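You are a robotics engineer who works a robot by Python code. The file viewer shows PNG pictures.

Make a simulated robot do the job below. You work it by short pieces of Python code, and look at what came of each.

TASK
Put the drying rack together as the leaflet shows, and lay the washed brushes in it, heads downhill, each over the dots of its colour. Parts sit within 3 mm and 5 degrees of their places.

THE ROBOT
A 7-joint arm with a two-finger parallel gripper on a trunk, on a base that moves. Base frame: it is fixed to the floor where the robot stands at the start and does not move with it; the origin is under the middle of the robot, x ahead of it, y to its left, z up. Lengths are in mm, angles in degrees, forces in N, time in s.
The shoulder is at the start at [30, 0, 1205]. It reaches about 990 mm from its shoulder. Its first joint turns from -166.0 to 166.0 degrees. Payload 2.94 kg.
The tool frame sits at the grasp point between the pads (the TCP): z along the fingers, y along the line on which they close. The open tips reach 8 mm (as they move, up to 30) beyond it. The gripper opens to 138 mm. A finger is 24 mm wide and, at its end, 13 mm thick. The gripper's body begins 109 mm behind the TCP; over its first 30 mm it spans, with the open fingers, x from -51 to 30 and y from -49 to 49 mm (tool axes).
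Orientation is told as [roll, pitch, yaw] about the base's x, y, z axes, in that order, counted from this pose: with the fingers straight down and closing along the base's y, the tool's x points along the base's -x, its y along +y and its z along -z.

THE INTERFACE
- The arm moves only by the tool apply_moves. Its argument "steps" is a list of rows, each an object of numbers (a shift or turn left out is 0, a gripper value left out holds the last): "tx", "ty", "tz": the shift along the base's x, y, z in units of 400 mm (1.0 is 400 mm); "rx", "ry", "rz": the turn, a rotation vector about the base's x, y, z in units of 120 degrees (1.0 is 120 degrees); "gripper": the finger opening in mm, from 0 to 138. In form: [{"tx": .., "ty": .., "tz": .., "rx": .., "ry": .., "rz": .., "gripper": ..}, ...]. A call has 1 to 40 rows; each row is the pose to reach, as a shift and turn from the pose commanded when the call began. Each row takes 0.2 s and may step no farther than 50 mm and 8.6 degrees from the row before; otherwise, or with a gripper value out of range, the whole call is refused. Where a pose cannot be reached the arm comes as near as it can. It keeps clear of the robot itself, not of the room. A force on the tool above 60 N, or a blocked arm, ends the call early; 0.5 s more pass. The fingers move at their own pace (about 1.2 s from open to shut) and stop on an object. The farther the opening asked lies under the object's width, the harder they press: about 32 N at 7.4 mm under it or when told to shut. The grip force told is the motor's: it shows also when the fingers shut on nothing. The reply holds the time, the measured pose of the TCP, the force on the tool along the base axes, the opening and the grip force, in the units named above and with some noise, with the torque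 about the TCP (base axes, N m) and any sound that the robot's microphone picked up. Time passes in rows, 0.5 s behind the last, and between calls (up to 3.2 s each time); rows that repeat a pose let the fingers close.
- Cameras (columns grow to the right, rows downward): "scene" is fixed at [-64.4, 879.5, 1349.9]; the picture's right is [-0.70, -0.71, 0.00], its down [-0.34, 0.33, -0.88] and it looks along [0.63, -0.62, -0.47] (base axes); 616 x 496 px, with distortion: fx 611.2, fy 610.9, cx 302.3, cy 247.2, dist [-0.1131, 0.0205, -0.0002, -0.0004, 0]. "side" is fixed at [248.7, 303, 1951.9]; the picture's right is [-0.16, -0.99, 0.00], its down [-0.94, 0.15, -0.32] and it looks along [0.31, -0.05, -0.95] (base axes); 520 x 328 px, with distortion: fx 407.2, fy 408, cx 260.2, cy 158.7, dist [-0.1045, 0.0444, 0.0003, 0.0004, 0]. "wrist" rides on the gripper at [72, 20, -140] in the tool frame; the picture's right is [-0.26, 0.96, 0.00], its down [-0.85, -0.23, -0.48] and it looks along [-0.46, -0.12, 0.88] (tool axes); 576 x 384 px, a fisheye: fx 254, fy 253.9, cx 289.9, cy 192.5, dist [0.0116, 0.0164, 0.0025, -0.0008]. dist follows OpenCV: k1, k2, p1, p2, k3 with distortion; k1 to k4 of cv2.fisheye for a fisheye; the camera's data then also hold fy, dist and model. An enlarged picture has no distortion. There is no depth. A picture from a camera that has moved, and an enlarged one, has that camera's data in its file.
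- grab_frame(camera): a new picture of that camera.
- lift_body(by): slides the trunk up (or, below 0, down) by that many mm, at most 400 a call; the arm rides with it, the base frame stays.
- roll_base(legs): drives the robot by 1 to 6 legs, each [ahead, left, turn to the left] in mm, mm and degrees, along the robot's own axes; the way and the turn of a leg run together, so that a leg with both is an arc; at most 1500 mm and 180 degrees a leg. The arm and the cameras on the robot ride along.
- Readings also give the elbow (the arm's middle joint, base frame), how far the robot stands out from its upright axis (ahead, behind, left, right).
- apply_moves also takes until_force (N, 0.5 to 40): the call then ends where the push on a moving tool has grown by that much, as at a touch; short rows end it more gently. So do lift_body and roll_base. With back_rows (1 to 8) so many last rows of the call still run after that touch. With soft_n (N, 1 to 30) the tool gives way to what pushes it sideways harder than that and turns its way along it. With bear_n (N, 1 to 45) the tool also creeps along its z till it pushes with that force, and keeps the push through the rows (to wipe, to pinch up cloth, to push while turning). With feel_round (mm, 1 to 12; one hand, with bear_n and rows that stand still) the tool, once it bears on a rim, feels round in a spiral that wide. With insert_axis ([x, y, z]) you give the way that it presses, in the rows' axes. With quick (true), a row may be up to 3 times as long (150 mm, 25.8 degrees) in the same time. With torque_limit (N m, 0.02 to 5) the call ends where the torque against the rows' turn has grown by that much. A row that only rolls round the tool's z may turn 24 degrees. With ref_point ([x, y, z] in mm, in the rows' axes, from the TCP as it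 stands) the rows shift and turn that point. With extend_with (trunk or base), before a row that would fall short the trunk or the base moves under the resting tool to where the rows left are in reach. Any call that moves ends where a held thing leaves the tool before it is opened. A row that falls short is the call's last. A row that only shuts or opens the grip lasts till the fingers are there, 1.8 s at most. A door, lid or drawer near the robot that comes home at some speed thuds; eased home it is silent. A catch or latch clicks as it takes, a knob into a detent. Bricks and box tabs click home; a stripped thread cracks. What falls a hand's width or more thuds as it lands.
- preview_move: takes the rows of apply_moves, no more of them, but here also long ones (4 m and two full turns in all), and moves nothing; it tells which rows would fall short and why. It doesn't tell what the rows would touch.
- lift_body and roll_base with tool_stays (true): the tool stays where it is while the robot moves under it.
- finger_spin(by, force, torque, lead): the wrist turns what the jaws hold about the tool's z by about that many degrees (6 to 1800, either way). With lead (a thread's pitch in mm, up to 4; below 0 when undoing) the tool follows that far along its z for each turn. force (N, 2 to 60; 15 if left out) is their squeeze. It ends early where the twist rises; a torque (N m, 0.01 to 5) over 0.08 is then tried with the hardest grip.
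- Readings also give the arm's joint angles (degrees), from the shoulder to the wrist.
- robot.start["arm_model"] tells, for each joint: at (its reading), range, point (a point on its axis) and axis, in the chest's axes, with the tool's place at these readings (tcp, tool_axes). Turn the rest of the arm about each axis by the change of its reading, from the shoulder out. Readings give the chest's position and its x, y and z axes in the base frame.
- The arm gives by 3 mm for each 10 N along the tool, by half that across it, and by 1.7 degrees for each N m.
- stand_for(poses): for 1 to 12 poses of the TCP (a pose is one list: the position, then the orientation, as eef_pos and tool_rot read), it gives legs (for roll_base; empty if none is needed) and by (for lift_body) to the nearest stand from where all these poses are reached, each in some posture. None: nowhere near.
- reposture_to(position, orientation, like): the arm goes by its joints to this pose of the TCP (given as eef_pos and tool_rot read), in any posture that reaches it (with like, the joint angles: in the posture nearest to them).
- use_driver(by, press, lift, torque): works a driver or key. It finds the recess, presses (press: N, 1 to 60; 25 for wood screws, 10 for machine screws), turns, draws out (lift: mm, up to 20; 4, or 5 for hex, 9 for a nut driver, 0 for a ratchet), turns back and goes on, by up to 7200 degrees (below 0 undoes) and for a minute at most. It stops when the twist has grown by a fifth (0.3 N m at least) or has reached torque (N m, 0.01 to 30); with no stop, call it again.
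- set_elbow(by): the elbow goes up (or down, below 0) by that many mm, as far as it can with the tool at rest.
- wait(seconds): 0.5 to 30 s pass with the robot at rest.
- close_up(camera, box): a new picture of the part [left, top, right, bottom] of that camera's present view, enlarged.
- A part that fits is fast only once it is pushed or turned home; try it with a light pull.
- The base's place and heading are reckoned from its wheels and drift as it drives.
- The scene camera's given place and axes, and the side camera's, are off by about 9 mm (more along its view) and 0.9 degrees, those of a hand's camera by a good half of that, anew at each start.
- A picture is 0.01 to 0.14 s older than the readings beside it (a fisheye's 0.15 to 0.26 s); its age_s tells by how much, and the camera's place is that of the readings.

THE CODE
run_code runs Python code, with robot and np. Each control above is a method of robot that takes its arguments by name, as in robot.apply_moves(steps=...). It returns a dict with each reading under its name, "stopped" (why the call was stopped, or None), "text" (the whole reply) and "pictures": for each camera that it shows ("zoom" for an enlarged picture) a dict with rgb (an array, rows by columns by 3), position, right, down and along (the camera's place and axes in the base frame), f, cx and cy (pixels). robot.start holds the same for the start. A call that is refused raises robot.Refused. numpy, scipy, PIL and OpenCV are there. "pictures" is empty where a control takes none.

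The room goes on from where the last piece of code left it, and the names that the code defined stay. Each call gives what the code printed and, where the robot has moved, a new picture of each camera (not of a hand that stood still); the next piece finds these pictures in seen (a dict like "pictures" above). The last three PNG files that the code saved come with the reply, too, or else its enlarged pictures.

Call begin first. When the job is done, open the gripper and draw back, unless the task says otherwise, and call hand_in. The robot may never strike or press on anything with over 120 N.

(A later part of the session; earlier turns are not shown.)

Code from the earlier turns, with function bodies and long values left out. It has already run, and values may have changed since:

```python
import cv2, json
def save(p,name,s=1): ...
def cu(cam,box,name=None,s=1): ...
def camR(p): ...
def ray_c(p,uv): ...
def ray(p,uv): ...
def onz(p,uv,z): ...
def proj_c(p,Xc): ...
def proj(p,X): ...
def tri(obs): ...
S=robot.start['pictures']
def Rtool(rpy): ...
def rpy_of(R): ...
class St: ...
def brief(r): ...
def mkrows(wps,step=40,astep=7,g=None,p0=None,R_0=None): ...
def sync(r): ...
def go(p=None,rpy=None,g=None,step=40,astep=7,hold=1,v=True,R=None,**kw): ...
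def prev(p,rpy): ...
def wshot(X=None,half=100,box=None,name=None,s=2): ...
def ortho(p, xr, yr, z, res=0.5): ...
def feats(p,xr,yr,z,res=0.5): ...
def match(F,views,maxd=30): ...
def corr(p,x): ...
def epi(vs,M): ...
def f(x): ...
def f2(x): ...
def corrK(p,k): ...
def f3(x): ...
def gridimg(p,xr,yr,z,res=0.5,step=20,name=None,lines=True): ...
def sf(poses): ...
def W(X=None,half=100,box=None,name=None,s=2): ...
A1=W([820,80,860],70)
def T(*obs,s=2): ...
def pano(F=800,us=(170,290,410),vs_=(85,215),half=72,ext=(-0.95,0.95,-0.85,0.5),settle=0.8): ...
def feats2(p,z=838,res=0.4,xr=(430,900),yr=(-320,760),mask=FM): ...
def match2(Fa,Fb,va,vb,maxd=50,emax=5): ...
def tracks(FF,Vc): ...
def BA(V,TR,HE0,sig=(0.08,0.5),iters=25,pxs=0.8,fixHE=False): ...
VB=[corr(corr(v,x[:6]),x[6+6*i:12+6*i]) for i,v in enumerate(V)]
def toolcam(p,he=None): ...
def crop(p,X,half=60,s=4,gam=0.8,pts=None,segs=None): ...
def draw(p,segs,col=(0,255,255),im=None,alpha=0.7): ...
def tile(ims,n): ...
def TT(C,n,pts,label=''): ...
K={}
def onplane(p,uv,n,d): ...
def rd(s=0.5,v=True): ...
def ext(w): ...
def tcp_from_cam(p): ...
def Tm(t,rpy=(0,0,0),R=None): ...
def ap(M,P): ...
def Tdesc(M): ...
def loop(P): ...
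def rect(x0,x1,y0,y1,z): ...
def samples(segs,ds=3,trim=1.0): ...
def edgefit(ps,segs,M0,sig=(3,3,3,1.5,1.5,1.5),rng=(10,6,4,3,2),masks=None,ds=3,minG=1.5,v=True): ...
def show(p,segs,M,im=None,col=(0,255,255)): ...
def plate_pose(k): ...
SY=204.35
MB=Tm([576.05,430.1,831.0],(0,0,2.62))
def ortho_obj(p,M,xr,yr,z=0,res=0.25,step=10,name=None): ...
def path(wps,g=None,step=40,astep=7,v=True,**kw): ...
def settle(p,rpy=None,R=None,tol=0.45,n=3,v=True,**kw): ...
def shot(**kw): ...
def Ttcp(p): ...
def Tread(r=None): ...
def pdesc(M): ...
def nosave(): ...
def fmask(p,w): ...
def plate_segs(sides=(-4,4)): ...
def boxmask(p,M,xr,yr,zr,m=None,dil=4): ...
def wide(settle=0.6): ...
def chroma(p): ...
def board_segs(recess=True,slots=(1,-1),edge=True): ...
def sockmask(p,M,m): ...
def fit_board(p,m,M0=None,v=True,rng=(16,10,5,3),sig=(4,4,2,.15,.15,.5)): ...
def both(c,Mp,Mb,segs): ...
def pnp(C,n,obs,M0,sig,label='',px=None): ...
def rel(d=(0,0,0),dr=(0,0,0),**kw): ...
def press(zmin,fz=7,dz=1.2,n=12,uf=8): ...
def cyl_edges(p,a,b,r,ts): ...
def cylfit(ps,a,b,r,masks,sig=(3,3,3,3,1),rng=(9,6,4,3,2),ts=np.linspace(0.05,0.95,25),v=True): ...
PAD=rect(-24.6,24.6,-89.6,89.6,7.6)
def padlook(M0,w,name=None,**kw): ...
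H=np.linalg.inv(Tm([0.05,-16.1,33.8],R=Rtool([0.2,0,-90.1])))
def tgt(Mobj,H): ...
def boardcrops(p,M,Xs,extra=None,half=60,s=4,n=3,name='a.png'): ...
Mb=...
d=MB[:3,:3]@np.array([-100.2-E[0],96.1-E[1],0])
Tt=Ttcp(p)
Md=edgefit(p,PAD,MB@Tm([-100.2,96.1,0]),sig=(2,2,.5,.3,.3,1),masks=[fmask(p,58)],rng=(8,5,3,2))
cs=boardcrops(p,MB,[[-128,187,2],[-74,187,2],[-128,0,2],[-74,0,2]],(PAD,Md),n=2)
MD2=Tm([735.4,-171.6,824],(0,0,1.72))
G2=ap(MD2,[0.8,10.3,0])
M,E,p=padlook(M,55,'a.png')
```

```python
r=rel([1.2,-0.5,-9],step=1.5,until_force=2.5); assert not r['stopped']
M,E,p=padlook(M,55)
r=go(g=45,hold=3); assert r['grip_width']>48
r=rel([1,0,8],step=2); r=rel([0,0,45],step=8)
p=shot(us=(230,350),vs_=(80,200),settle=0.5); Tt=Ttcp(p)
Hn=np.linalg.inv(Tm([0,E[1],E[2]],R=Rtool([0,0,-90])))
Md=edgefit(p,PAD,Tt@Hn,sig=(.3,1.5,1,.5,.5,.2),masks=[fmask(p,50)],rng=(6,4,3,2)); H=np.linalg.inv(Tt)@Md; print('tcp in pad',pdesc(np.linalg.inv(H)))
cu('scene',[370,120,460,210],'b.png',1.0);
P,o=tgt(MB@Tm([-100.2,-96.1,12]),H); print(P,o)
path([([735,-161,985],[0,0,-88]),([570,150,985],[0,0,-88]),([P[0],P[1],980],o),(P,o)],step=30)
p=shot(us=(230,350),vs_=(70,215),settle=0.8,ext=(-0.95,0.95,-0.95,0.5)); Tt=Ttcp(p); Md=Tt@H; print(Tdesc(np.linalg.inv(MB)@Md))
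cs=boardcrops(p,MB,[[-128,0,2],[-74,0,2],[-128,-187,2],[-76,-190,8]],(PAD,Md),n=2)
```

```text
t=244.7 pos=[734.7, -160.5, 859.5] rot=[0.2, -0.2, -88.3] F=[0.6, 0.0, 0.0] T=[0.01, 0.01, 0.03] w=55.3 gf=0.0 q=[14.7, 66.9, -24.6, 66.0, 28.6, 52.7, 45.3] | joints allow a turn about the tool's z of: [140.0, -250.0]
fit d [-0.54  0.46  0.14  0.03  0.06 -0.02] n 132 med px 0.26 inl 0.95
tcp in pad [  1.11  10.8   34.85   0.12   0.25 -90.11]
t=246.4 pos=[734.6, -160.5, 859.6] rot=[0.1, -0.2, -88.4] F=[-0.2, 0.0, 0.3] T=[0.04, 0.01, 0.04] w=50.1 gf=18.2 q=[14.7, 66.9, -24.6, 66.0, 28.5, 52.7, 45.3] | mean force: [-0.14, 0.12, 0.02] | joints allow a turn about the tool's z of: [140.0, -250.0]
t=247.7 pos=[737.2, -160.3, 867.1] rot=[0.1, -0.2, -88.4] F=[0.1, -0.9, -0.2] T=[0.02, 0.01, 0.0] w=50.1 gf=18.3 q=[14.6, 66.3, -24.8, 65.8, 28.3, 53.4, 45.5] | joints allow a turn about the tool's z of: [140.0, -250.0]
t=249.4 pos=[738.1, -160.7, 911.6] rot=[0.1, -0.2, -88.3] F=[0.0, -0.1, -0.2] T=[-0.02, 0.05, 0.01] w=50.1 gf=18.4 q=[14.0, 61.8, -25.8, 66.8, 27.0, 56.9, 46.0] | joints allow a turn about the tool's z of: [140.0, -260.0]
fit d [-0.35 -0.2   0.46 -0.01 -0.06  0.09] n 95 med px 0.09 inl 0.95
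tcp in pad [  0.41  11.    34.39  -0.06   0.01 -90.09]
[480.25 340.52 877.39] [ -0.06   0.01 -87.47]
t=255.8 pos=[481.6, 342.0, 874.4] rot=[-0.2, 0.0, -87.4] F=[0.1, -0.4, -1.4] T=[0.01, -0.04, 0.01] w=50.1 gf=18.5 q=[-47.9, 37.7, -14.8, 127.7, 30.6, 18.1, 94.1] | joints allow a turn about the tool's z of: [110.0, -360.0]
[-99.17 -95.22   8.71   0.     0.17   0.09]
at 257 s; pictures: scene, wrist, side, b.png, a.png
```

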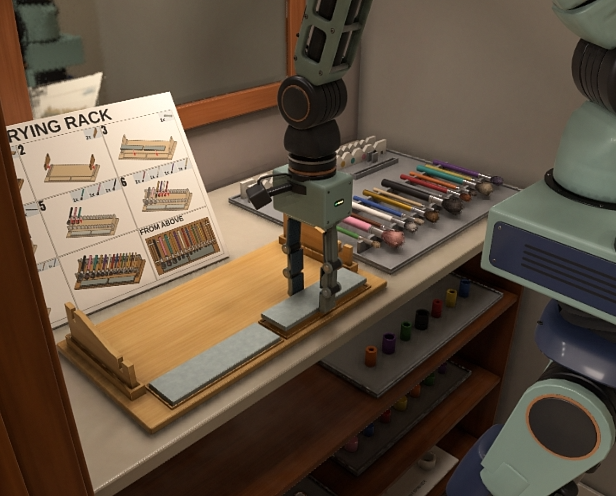

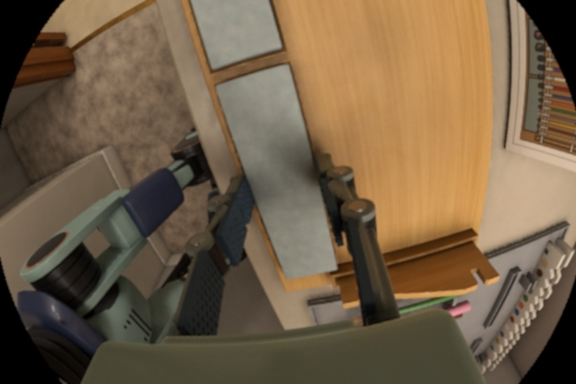

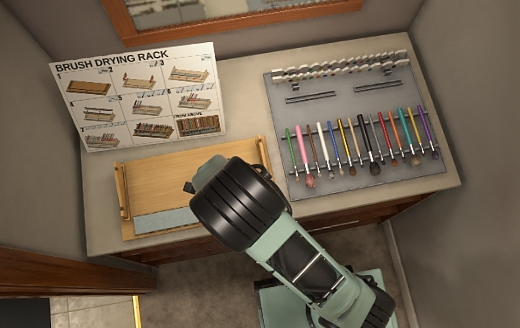

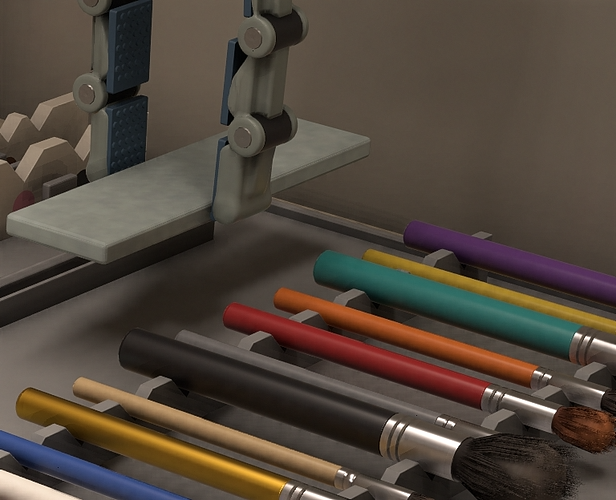

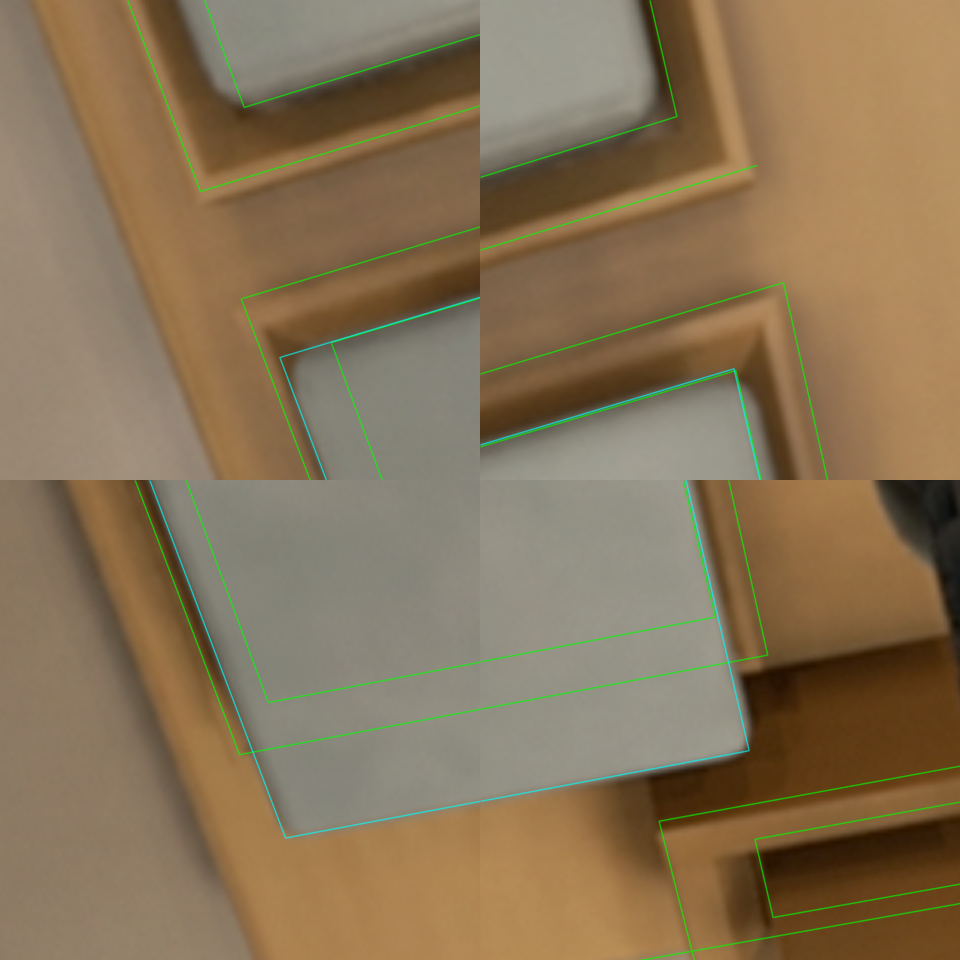

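```python
rel([-1.5,-1.3,-2.5],step=1,until_force=3); rd()
p=shot(us=(230,350),vs_=(70,215),settle=0,ext=(-0.95,0.95,-0.95,0.5)); Tt=Ttcp(p); Md=Tt@H; print(Tdesc(np.linalg.inv(MB)@Md))
cs=boardcrops(p,MB,[[-128,0,2],[-74,0,2],[-128,-187,2],[-76,-190,8]],(PAD,Md),n=4,s=3)
press(862,2.5,1.2,7,4);
cu('scene',[245,250,395,350],'b.png',1.6);
```

```text
t=257.9 pos=[479.0, 340.5, 874.4] rot=[-0.2, 0.0, -87.4] F=[0.4, 0.5, 0.2] T=[0.03, -0.01, -0.02] w=50.1 gf=18.3 q=[-47.8, 37.5, -14.6, 128.3, 30.8, 17.7, 93.9] | joints allow a turn about the tool's z of: [110.0, -360.0]
258.4 [479.1, 340.6, 874.4] [-0.2, 0.0, -87.4] F [0.24, 0.51, -0.81] T [-0.02, -0.01, -0.01] chest [148.4, 131.3, 1205.4] w 50.1
[-101.56  -95.7     8.64   -0.1     0.13    0.08]
259.5 [477.8, 341.6, 872.5] [-0.2, 0.0, -87.4] F [0.16, 0.01, -0.66] T [0.02, 0.04, 0.0] chest [148.4, 131.3, 1205.4] w 50.1
260.8 [477.8, 340.3, 872.1] [-0.2, 0.0, -87.4] F [0.14, 0.11, -0.79] T [-0.01, -0.01, 0.01] chest [148.4, 131.3, 1205.4] w 50.1
261.9 [477.6, 339.8, 871.0] [-0.2, 0.0, -87.4] F [-0.03, 0.03, -0.3] T [0.03, 0.0, 0.02] chest [148.4, 131.3, 1205.4] w 50.1
263.1 [478.3, 341.2, 868.1] [-0.2, 0.0, -87.4] F [-0.4, -0.12, -0.33] T [0.01, 0.0, -0.01] chest [148.4, 131.3, 1205.4] w 50.1
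264.3 [478.0, 341.3, 867.9] [-0.2, 0.0, -87.4] F [0.16, -0.39, 0.01] T [-0.01, -0.02, 0.06] chest [148.4, 131.3, 1205.4] w 50.1
265.4 [478.1, 340.0, 869.0] [-0.2, 0.0, -87.4] F [1.04, -0.03, 1.51] T [0.0, -0.04, 0.01] chest [148.5, 131.2, 1205.4] w 50.1
266.5 [478.4, 339.7, 868.6] [-0.2, 0.0, -87.4] F [2.13, 1.17, 4.78] T [0.0, 0.06, 0.03] chest [148.4, 131.2, 1205.4] w 50.1
at 267 s; pictures: scene, wrist, side, a.png, b.png
```

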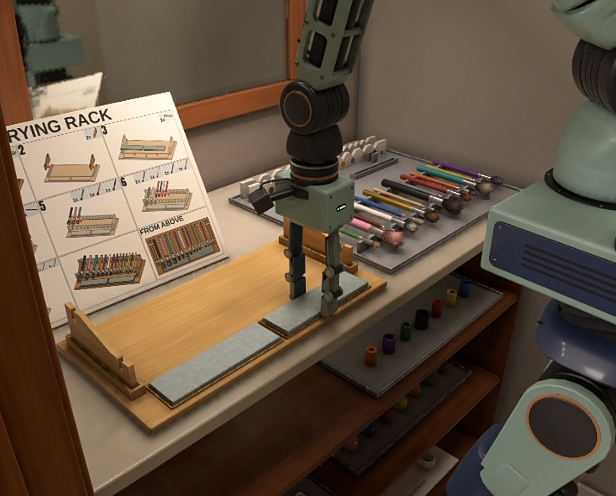

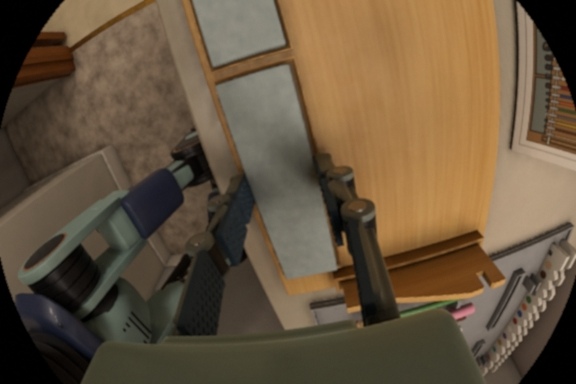

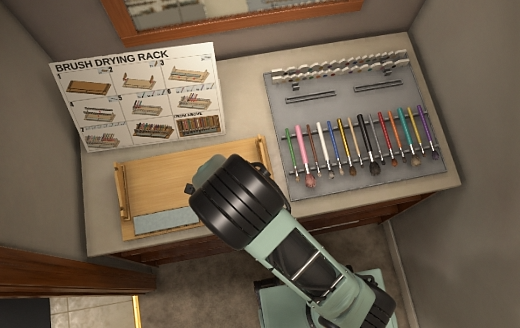

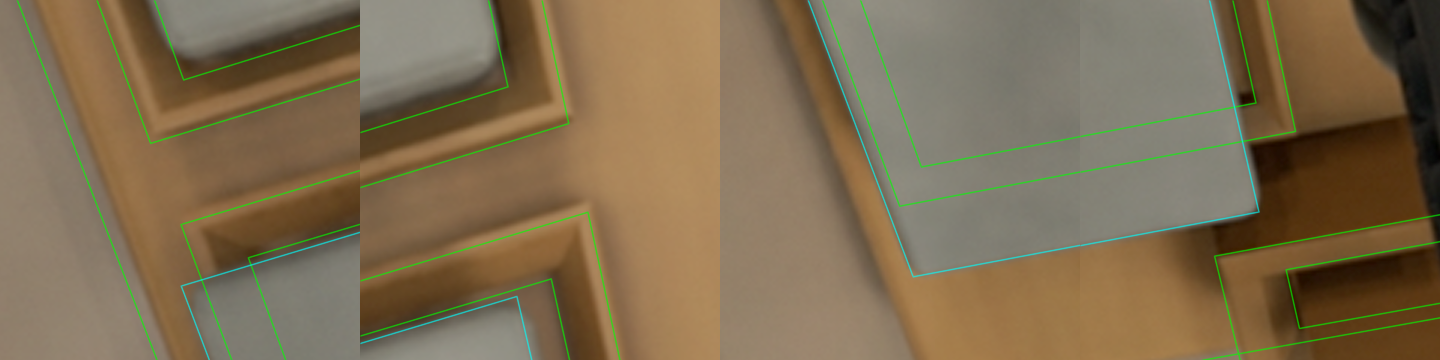

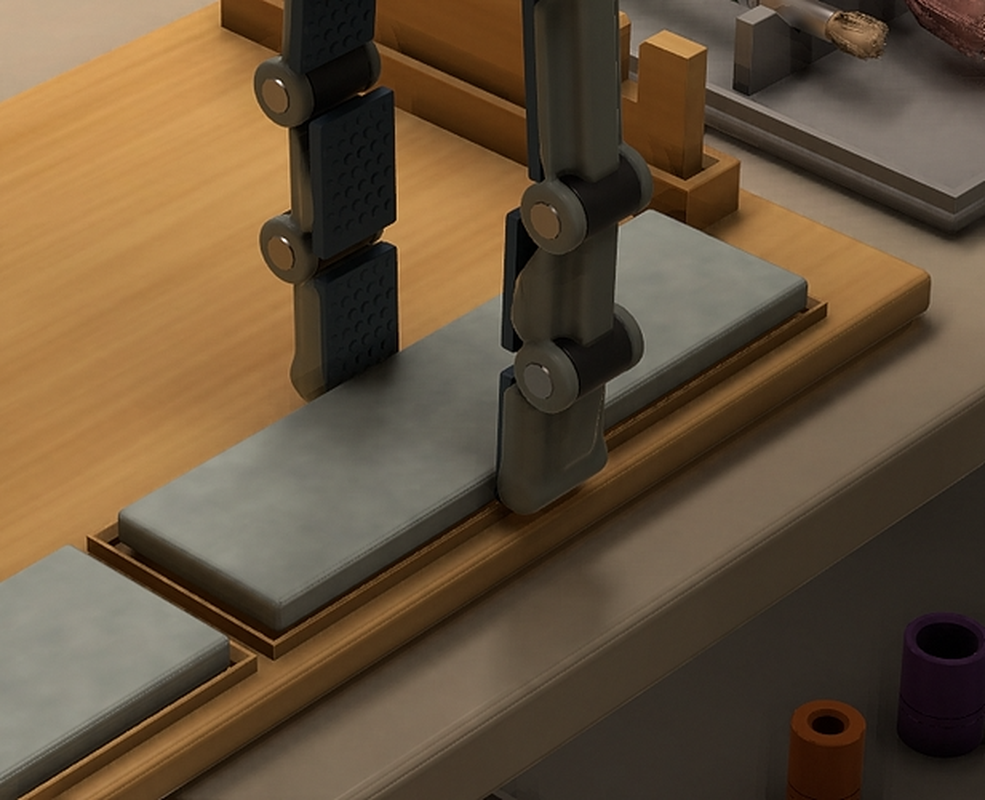

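```python
rel([2,1,0.8],step=1,v=False); rd()
press(860,2.5,1.0,3,4);
go(g=58,hold=2); rel([0,0,50],step=10)
p=shot(us=(230,350),vs_=(70,215),settle=0.5,ext=(-0.95,0.95,-0.95,0.5))
cs=boardcrops(p,MB,[[-128,0,2],[-74,0,2],[-128,-187,2],[-76,-190,8]],(PAD,MB@Tm([-100.2,-96.1,0])),n=4,s=3)
cu('scene',[245,250,395,350],'b.png',1.6);
```

```text
268.1 [480.4, 341.7, 867.6] [-0.2, 0.0, -87.4] F [-1.07, -0.11, 0.14] T [-0.01, -0.01, -0.02] chest [148.3, 131.2, 1205.4] w 50.1
269.2 [480.5, 341.7, 867.5] [-0.1, 0.0, -87.4] F [-0.41, -0.01, 2.59] T [0.0, -0.07, -0.03] chest [148.2, 131.2, 1205.4] w 50.1
t=270.2 pos=[480.3, 342.7, 865.7] rot=[-0.1, 0.0, -87.4] F=[1.0, -0.9, -0.1] T=[-0.04, 0.01, 0.02] w=58.3 gf=0.1 q=[-47.1, 38.8, -13.7, 127.7, 31.4, 16.6, 93.4] | mean force: [-0.2, 0.08, 0.85] | joints allow a turn about the tool's z of: [110.0, -360.0]
t=271.7 pos=[478.6, 341.6, 915.2] rot=[-0.1, 0.0, -87.4] F=[0.1, 0.4, -0.7] T=[-0.01, 0.0, 0.02] w=58.3 gf=0.1 q=[-53.0, 31.4, -20.6, 128.9, 27.1, 23.7, 97.6] | joints allow a turn about the tool's z of: [110.0, -350.0]
at 272 s; pictures: scene, wrist, side, a.png, b.png
```

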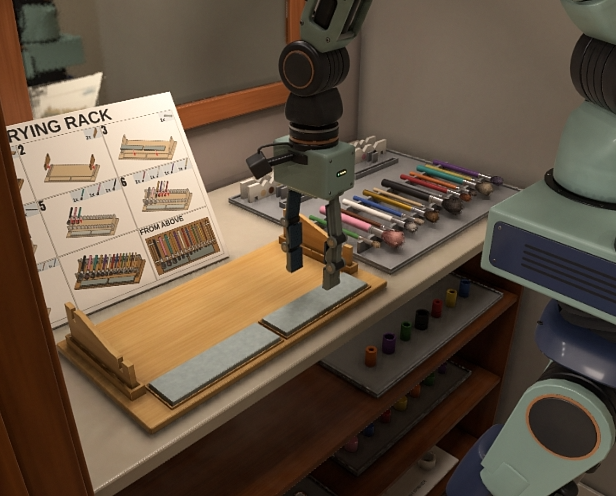

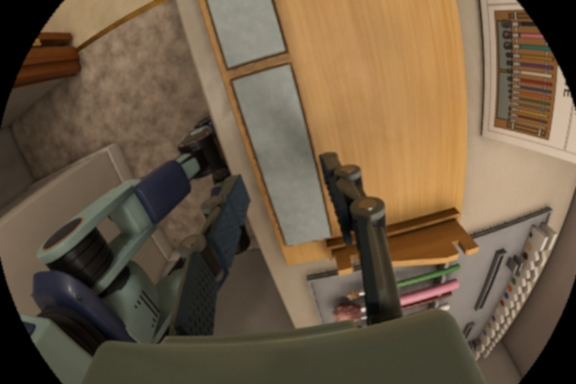

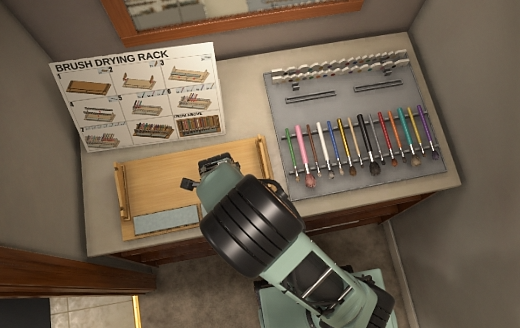

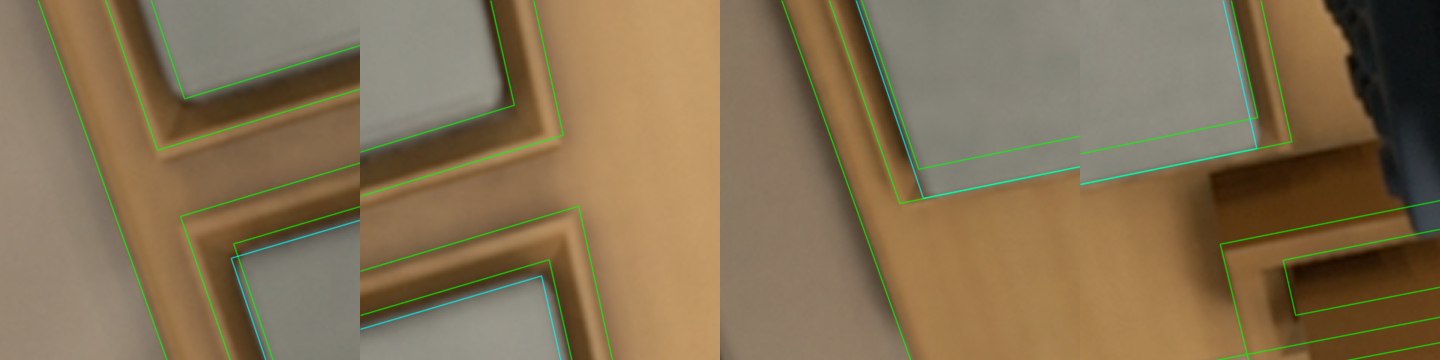

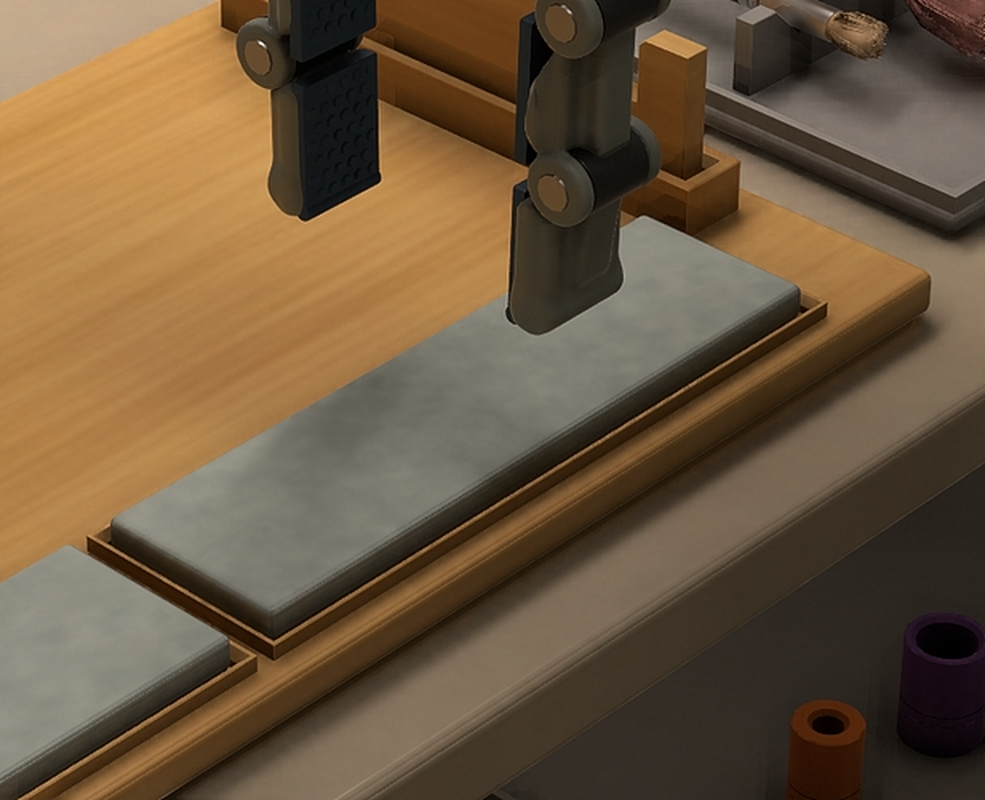

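```python
path([([480,342,985],[0,0,-88]),([580,400,990],[0,0,-30]),([630,385,950],[0,-18,0])],g=120)
rd(1)
Lf=W([718,398,872],60,name='a.png',s=2)
L2=W([718,420,872],33); L3=W([718,370,872],33)
save(np.hstack([L3['rgb'],L2['rgb']]),'b.png',1.3)
```

```text
t=276.0 pos=[628.3, 386.0, 951.6] rot=[-0.3, -18.2, 0.3] F=[0.1, -0.3, 0.8] T=[0.02, -0.02, -0.03] w=120.3 gf=0.0 q=[-47.8, 34.8, -15.7, 113.7, -5.8, 17.8, 41.1] | joints allow a turn about the tool's z of: [190.0, -260.0]
277.0 [627.0, 386.9, 949.5] [-0.2, -18.3, 0.4] F [-0.39, 0.08, 0.07] T [0.0, 0.01, -0.01] chest [148.4, 131.3, 1205.4] w 120.3
at 277 s; pictures: scene, wrist, side, a.png, b.png
```

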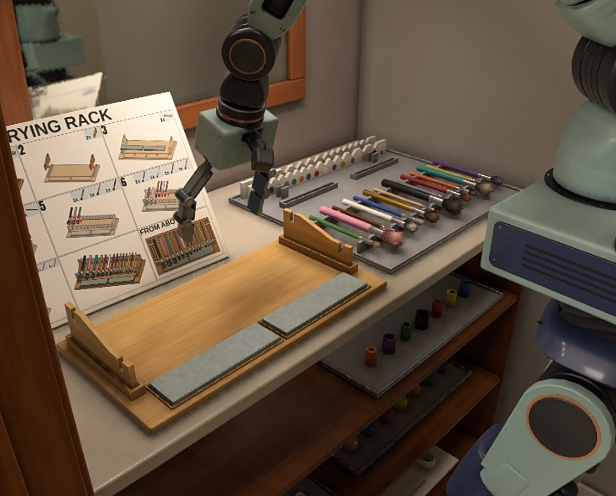

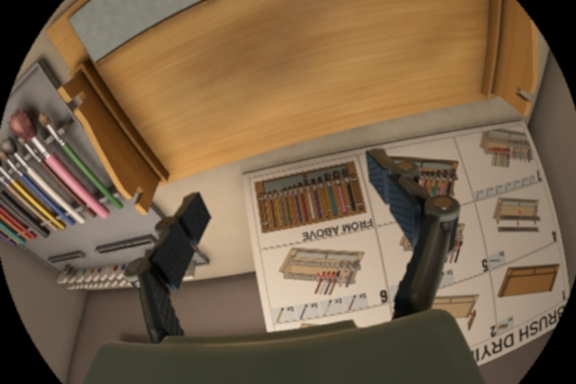

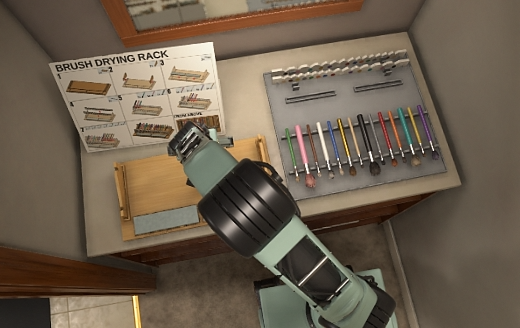

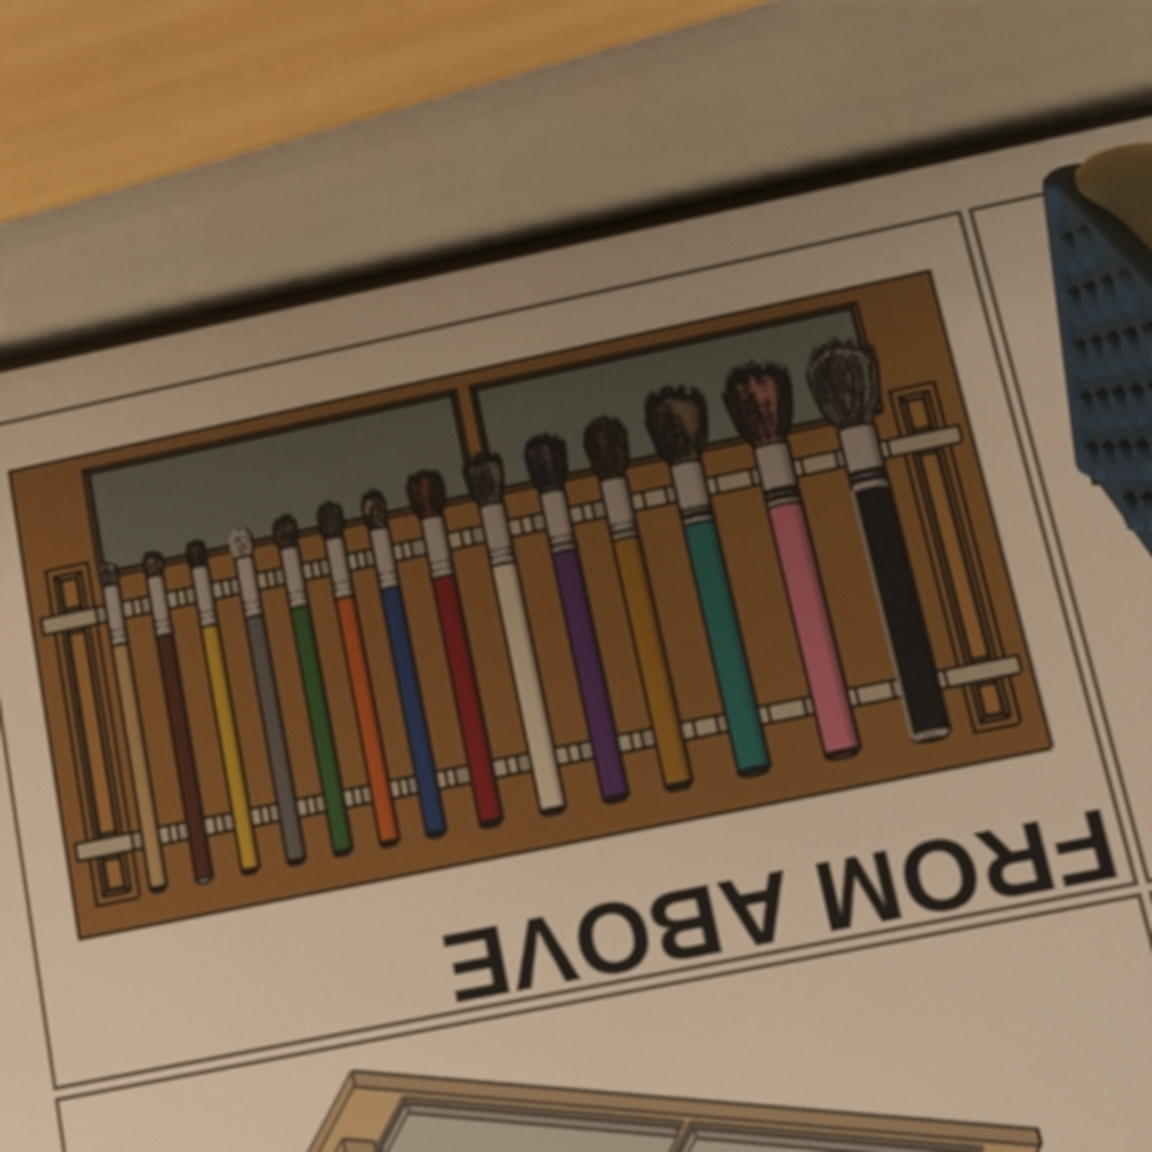

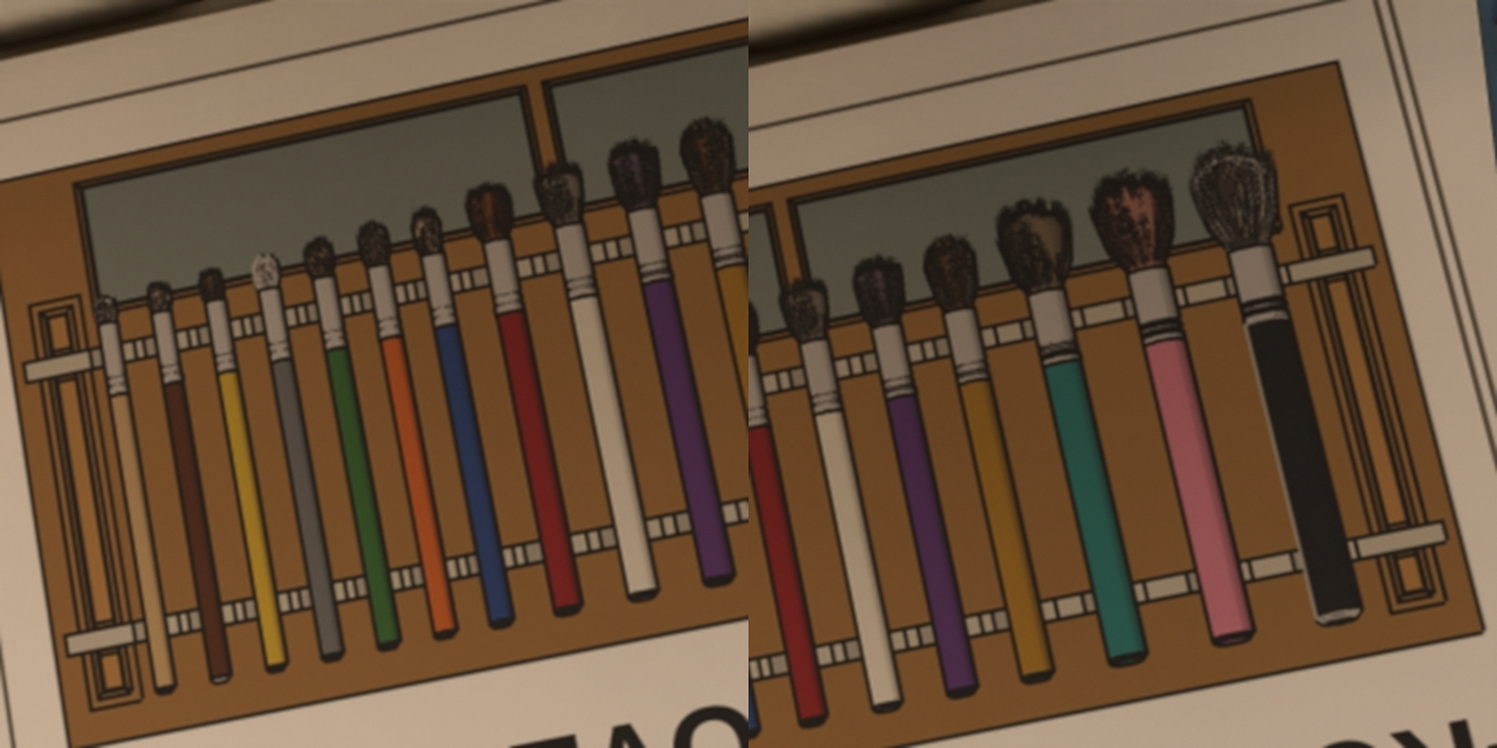

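```python
src=(np.array([(9,471),(930,270),(1052,747),(79,939)],float)+.5)/2-.5
brd=np.array([(-134.9,-224),(-134.9,224),(93.5,224),(93.5,-224)])
s=3.2; dst=np.c_[(235-brd[:,1])*s,(100-brd[:,0])*s]
Hh=cv2.getPerspectiveTransform(src.astype(np.float32),dst.astype(np.float32))
im=cv2.warpPerspective(Lf['rgb'],Hh,(int(470*s),int(240*s)),flags=cv2.INTER_CUBIC); im=(255*(im/255.)**0.7).astype(np.uint8)
ov=im.copy()
for x in (80,70,55,0,-40,-55,-70):
    cv2.line(ov,(0,int((100-x)*s)),(im.shape[1],int((100-x)*s)),(0,255,255),1); cv2.putText(ov,str(x),(0,int((100-x)*s)-2),0,0.4,(0,0,0),1)
for y in range(-220,221,20): cv2.line(ov,(int((235-y)*s),0),(int((235-y)*s),15),(0,0,0),1); cv2.putText(ov,str(y),(int((235-y)*s)+2,12),0,0.4,(0,0,0),1)
save(cv2.addWeighted(ov,.6,im,.4,0),'a.png')
C9=[crop(VB[i],[860,150,850],100,2.4) for i in (0,4,5,7,9,10)]
save(tile(C9,3),'b.png')
C10=[crop(VB[i],[860,-270,850],80,3) for i in (2,3,5,6)]
save(tile(C10,4),'c.png',0.8)
```

```text
at 277 s; pictures: a.png, b.png, c.png
```

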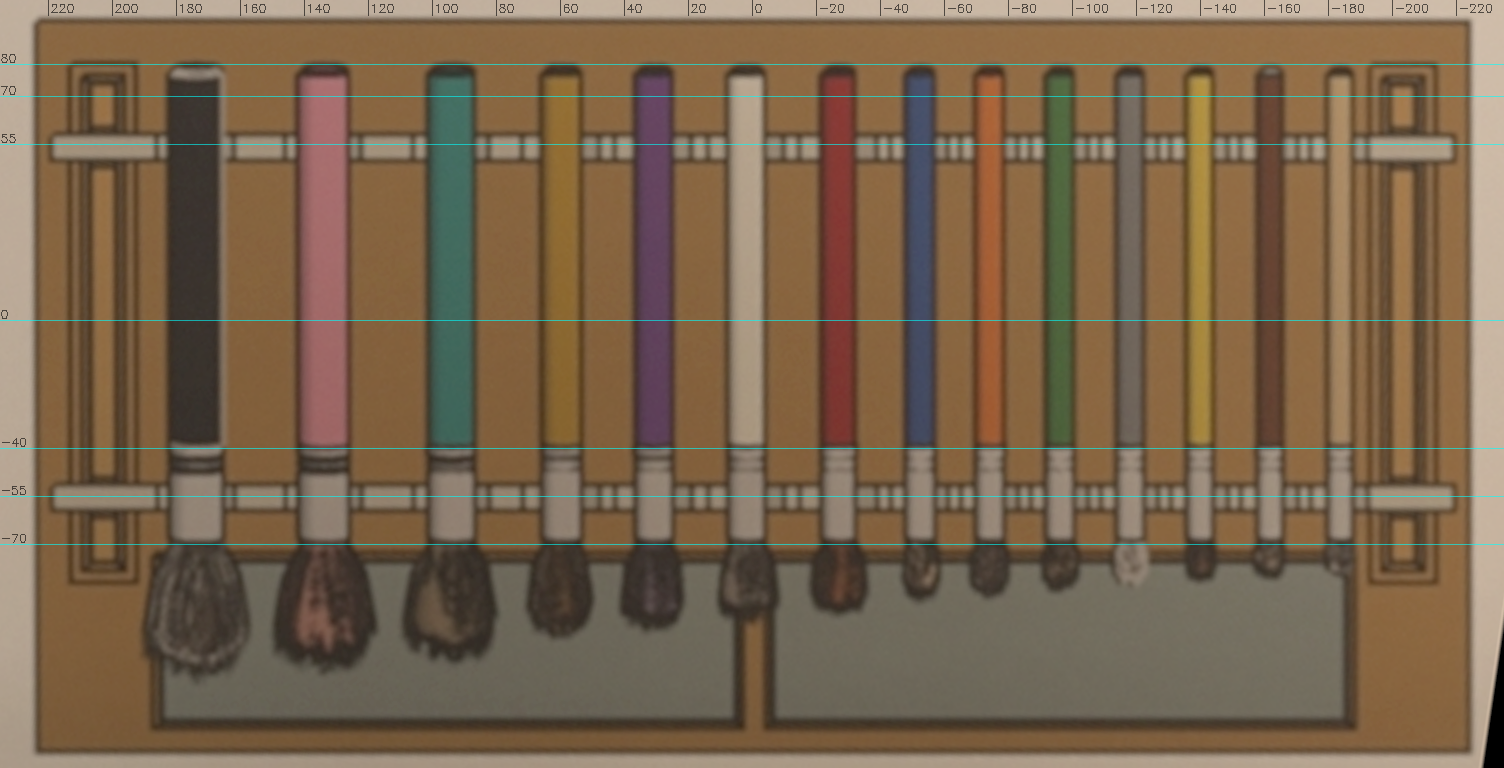

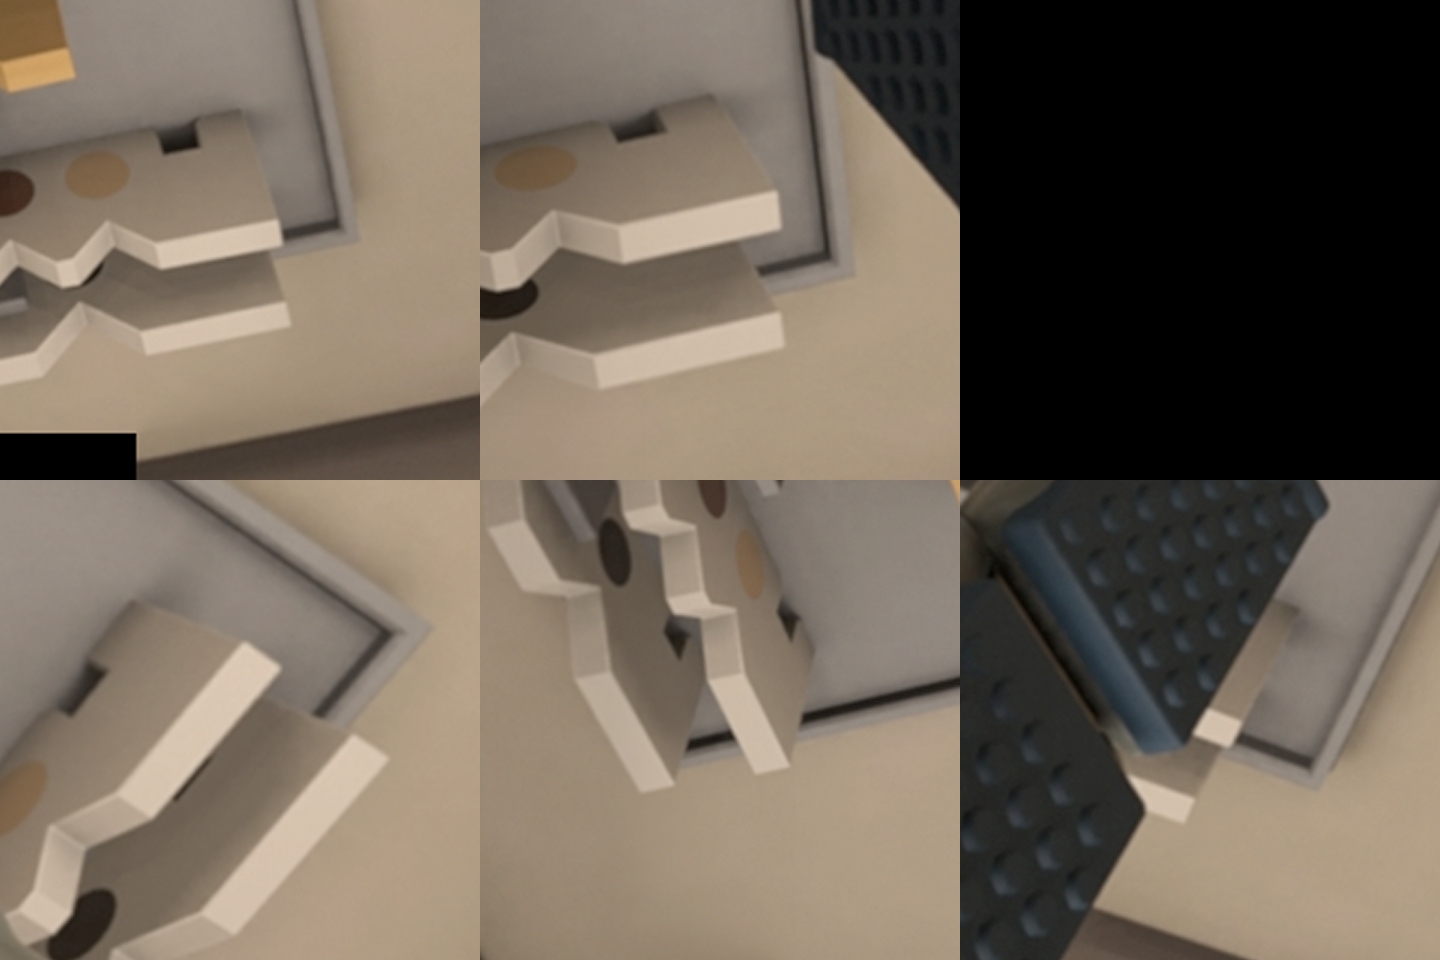

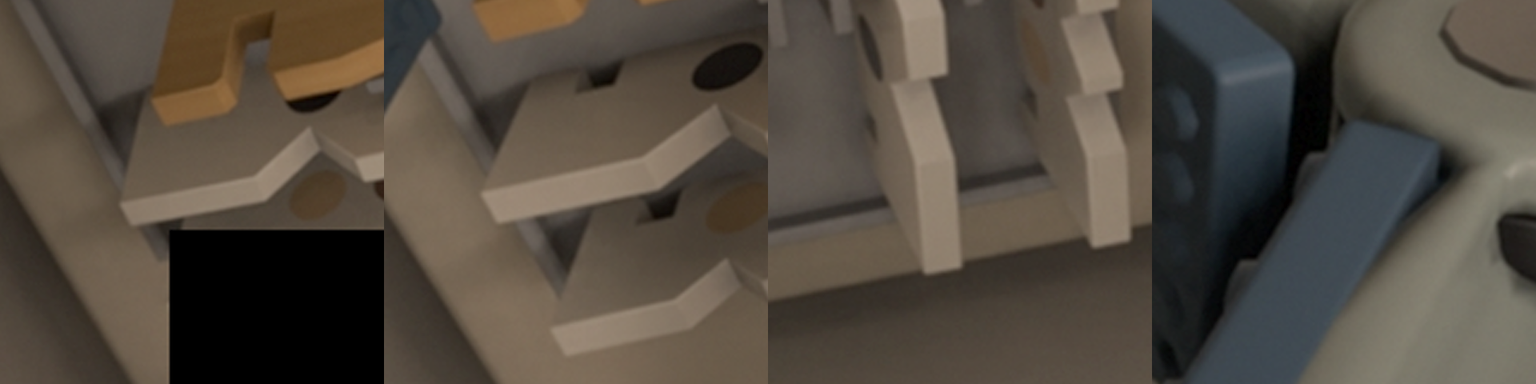

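```python
K['rF_L_f']=TT(C9,3,[(279,217),(778,190),(245,641),(791,767)],'railF left top front')
K['rF_L_b']=TT(C9,3,[(282,245),(781,228),(281,667),(756,774)],'railF left top back')
TT(C9,3,[(241,108),(713,95),(134,598),(815,649)],'railF left bottom front')
K['rB_L_f']=TT(C9,3,[(286,301),(780,311),(354,734),(674,785)],'railB left top front')
K['rB_L_b']=TT(C9,3,[(290,324),(784,346),(389,758),(640,793)],'railB left top back')
f=lambda L:[(x/.8,y/.8) for x,y in L]
K['rF_R_f']=TT(C10,4,f([(120,205),(481,195),(925,273)]),'railF right top front')
K['rF_R_b']=TT(C10,4,f([(132,226),(496,224),(962,268)]),'railF right top back')
K['rB_R_f']=TT(C10,4,f([(552,331),(1093,247)]),'railB right top front')
K['rB_R_b']=TT(C10,4,f([(566,356),(1130,241)]),'railB right top back')
def rail_pose(k,flip):
    L=(K[k+'_L_f']+K[k+'_L_b'])/2; R_=(K[k+'_R_f']+K[k+'_R_b'])/2; d=L-R_; c=(L+R_)/2; print(k,c,np.linalg.norm(d))
    return Tm([c[0],c[1],824],(0,0,np.degrees(np.arctan2(-d[0],d[1]))+(180 if flip else 0)))
MRF=rail_pose('rF',False); MRB=rail_pose('rB',False); print(Tdesc(MRF),Tdesc(MRB))
Rf=np.array([[0,0,-1],[0,1,0],[1,0,0]],float)  # ortho frame: x up, y left, z out of the front face
MF=MRF@Tm([-4,0,0],R=Rf)
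a=ortho_obj(VB[4],MF,(-6,48),(-10,230),0,0.16); b=ortho_obj(VB[3],MF,(-6,48),(-230,10),0,0.16)
save(np.vstack([a,b]),'a.png')
```

```text
railF left top front [845.47 158.15 859.52] err 0.24
railF left top back [853.   157.88 859.99] err 0.15
railF left bottom front [846.09 157.92 823.68] err 0.39
railB left top front [870.79 156.59 859.51] err 0.15
railB left top back [878.4  156.69 859.54] err 0.12
railF right top front [ 848.35 -281.42  860.34] err 0.48
railF right top back [ 855.96 -281.59  860.29] err 0.23
railB right top front [ 883.44 -281.68  860.94] err 0.21
railB right top back [ 891.23 -282.29  860.35] err 0.03
rF [850.69 -61.75 860.04] 439.5315782420003
rB [880.97 -62.67 860.09] 438.8106975738504
[850.69 -61.75 824.     0.     0.     0.38] [880.97 -62.67 824.     0.     0.     1.66]
at 277 s; pictures: a.png
```

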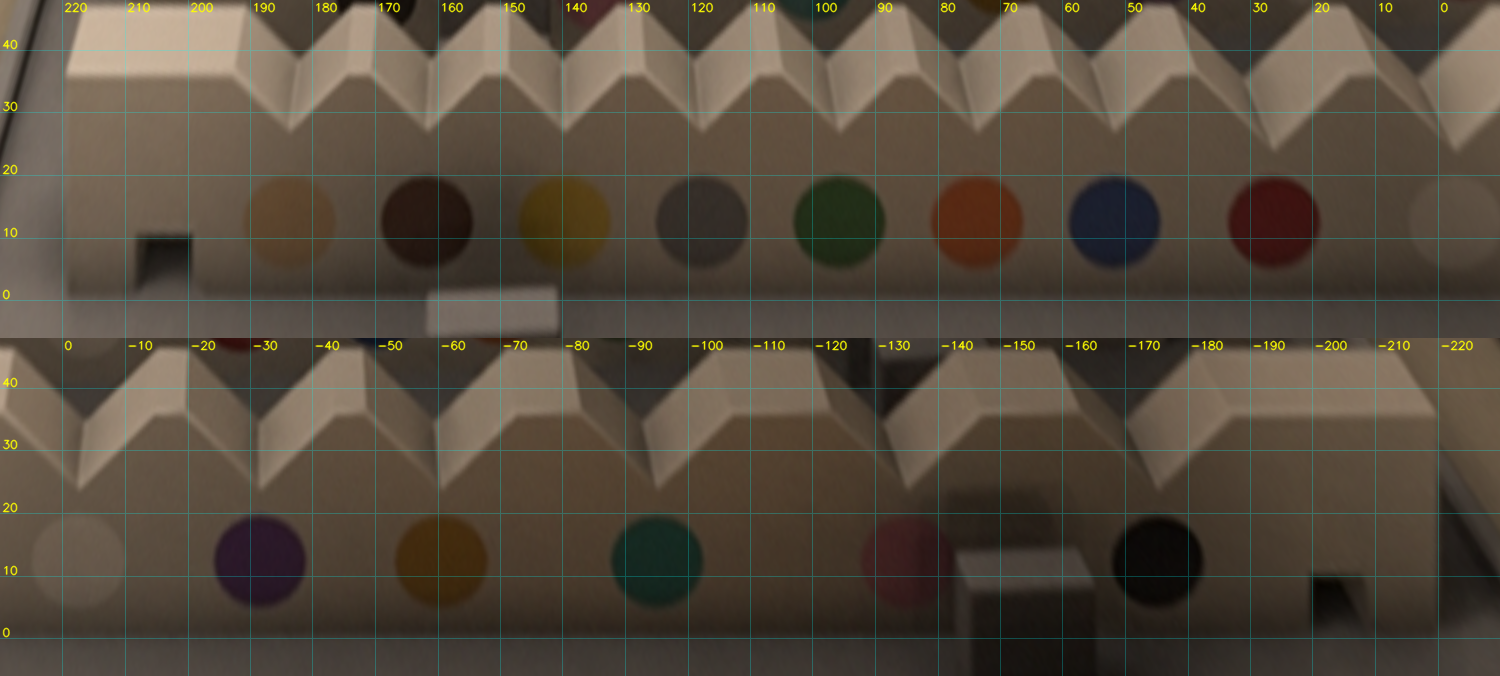

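```python
VY=dict(black=175.3,pink=135.2,teal=95.1,gold=60.6,purple=31.6,white=2.6,red=-26.3,blue=-51.8,orange=-73.8,green=-95.8,grey=-117.8,yellow=-139.8,brown=-161.8,tan=-183.7)
VD={k:(12 if v>-30 else 9) for k,v in VY.items()}
RP=[(219.5,0),(219.5,36)]
for k,y in VY.items(): RP+=[(y+VD[k],36),(y,36-VD[k]),(y-VD[k],36)]
RP+=[(-219.5,36),(-219.5,0),(-208.5,0),(-208.5,10),(-199.5,10),(-199.5,0),(199.5,0),(199.5,10),(208.5,10),(208.5,0)]
RFULL=[s for x in(-4,4) for s in loop([(x,y,z) for y,z in RP])]
RTOP=[np.array([(x,*RP[i]),(x,*RP[i+1])],float) for x in(-4,4) for i in range(1,44)]+[np.array([(-4,*RP[i]),(4,*RP[i])],float) for i in range(1,45)]
MRF=rail_pose('rF',True); MRB=rail_pose('rB',False)
path([([560,380,1000],[0,0,0]),([560,150,1020],[0,0,-45]),([600,100,1020],[0,0,-89])],g=30)
r=robot.roll_base(legs=[[4,-131,0]]); print(r['text']); sync(r)
for P in ([851,-62,868],[881,-62,868],[881,-62,930]): prev(P,[0,0,-89])
```

```text
rF [850.69 -61.75 860.04] 439.5315782420003
rB [880.97 -62.67 860.09] 438.8106975738504
t=280.8 pos=[600.6, 99.9, 1020.6] rot=[-0.1, -0.1, -88.9] F=[0.0, -0.5, 0.1] T=[0.03, 0.03, 0.01] w=29.4 gf=0.0 q=[-21.1, 24.0, -30.1, 116.6, 17.1, 43.6, 69.6] | joints allow a turn about the tool's z of: [140.0, -310.0]
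time: 282.6
eef_pos: [604.8, -26.8, 1019.2]
tool_rot: [0.0, -0.1, -88.7]
contact_force: [0.4, 1.0, 0.9]
ft_torque: [0.02, 0.03, 0.02]
grip_width: 29.4
gripper_force: 0.1
joint angles: [-21.1, 24.0, -30.1, 116.7, 17.1, 43.4, 69.5]
elbow: [350.5, 49.9, 1520.9]
trunk travel left (down, up): [-425.0, 28.0]
robot x, y, heading: [154.5, -0.3, 0.4]
stands out: [501.0, 283.0, 283.0, 283.0]
chest position: [153.5, 5.0, 1206.0]
chest axes: [[1.0, 0.0045, 0.0], [-0.0045, 1.0, -0.0002], [0.0, 0.0002, 1.0]]
every row is in reach
every row is in reach
every row is in reach
at 283 s; pictures: scene, wrist, side
```

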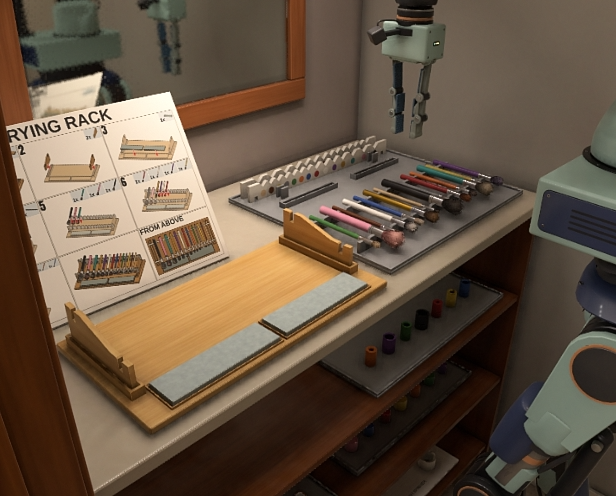

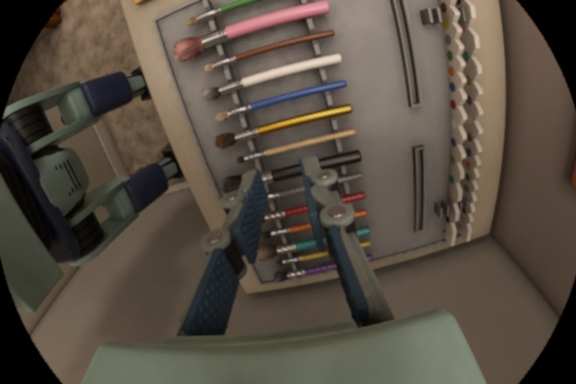

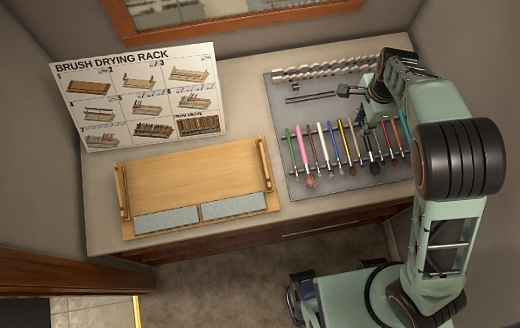

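```python
print('mirror frame corner',tri([(S['side'],(362,9)),(S['scene'],(305,99))]))
print('wall/counter line',[onz(A1,(np.array(u)+.5)/2-.5,820) for u in ((0,1033),(1150,801))])
path([([760,-60,990],[0,0,-89.6]),([850,-55,950],[0,0,-89.6])],g=15,step=25)
p=shot(us=(230,350),vs_=(70,215),ext=(-0.95,0.95,-0.95,0.5)); m=fmask(p,15); Tt=Ttcp(p)
im=show(p,RTOP,MRF); im=show(p,RTOP,MRB,im,(0,255,0)); save(im[:,400:1200],'a.png')
```

```text
mirror frame corner (array([ 957.33, -115.8 ,  990.32]), array([12.29, 12.29]))
wall/counter line [array([983.54, -75.59, 820.  ]), array([973.57, 221.27, 820.  ])]
t=285.3 pos=[849.4, -55.4, 952.6] rot=[-0.1, 0.2, -89.5] F=[-0.5, 0.1, -0.5] T=[0.0, -0.02, 0.01] w=14.8 gf=0.0 q=[-4.6, 65.2, -24.0, 51.1, 23.7, 67.7, 74.4] | joints allow a turn about the tool's z of: [110.0, -270.0]
at 286 s; pictures: scene, wrist, side, a.png
```

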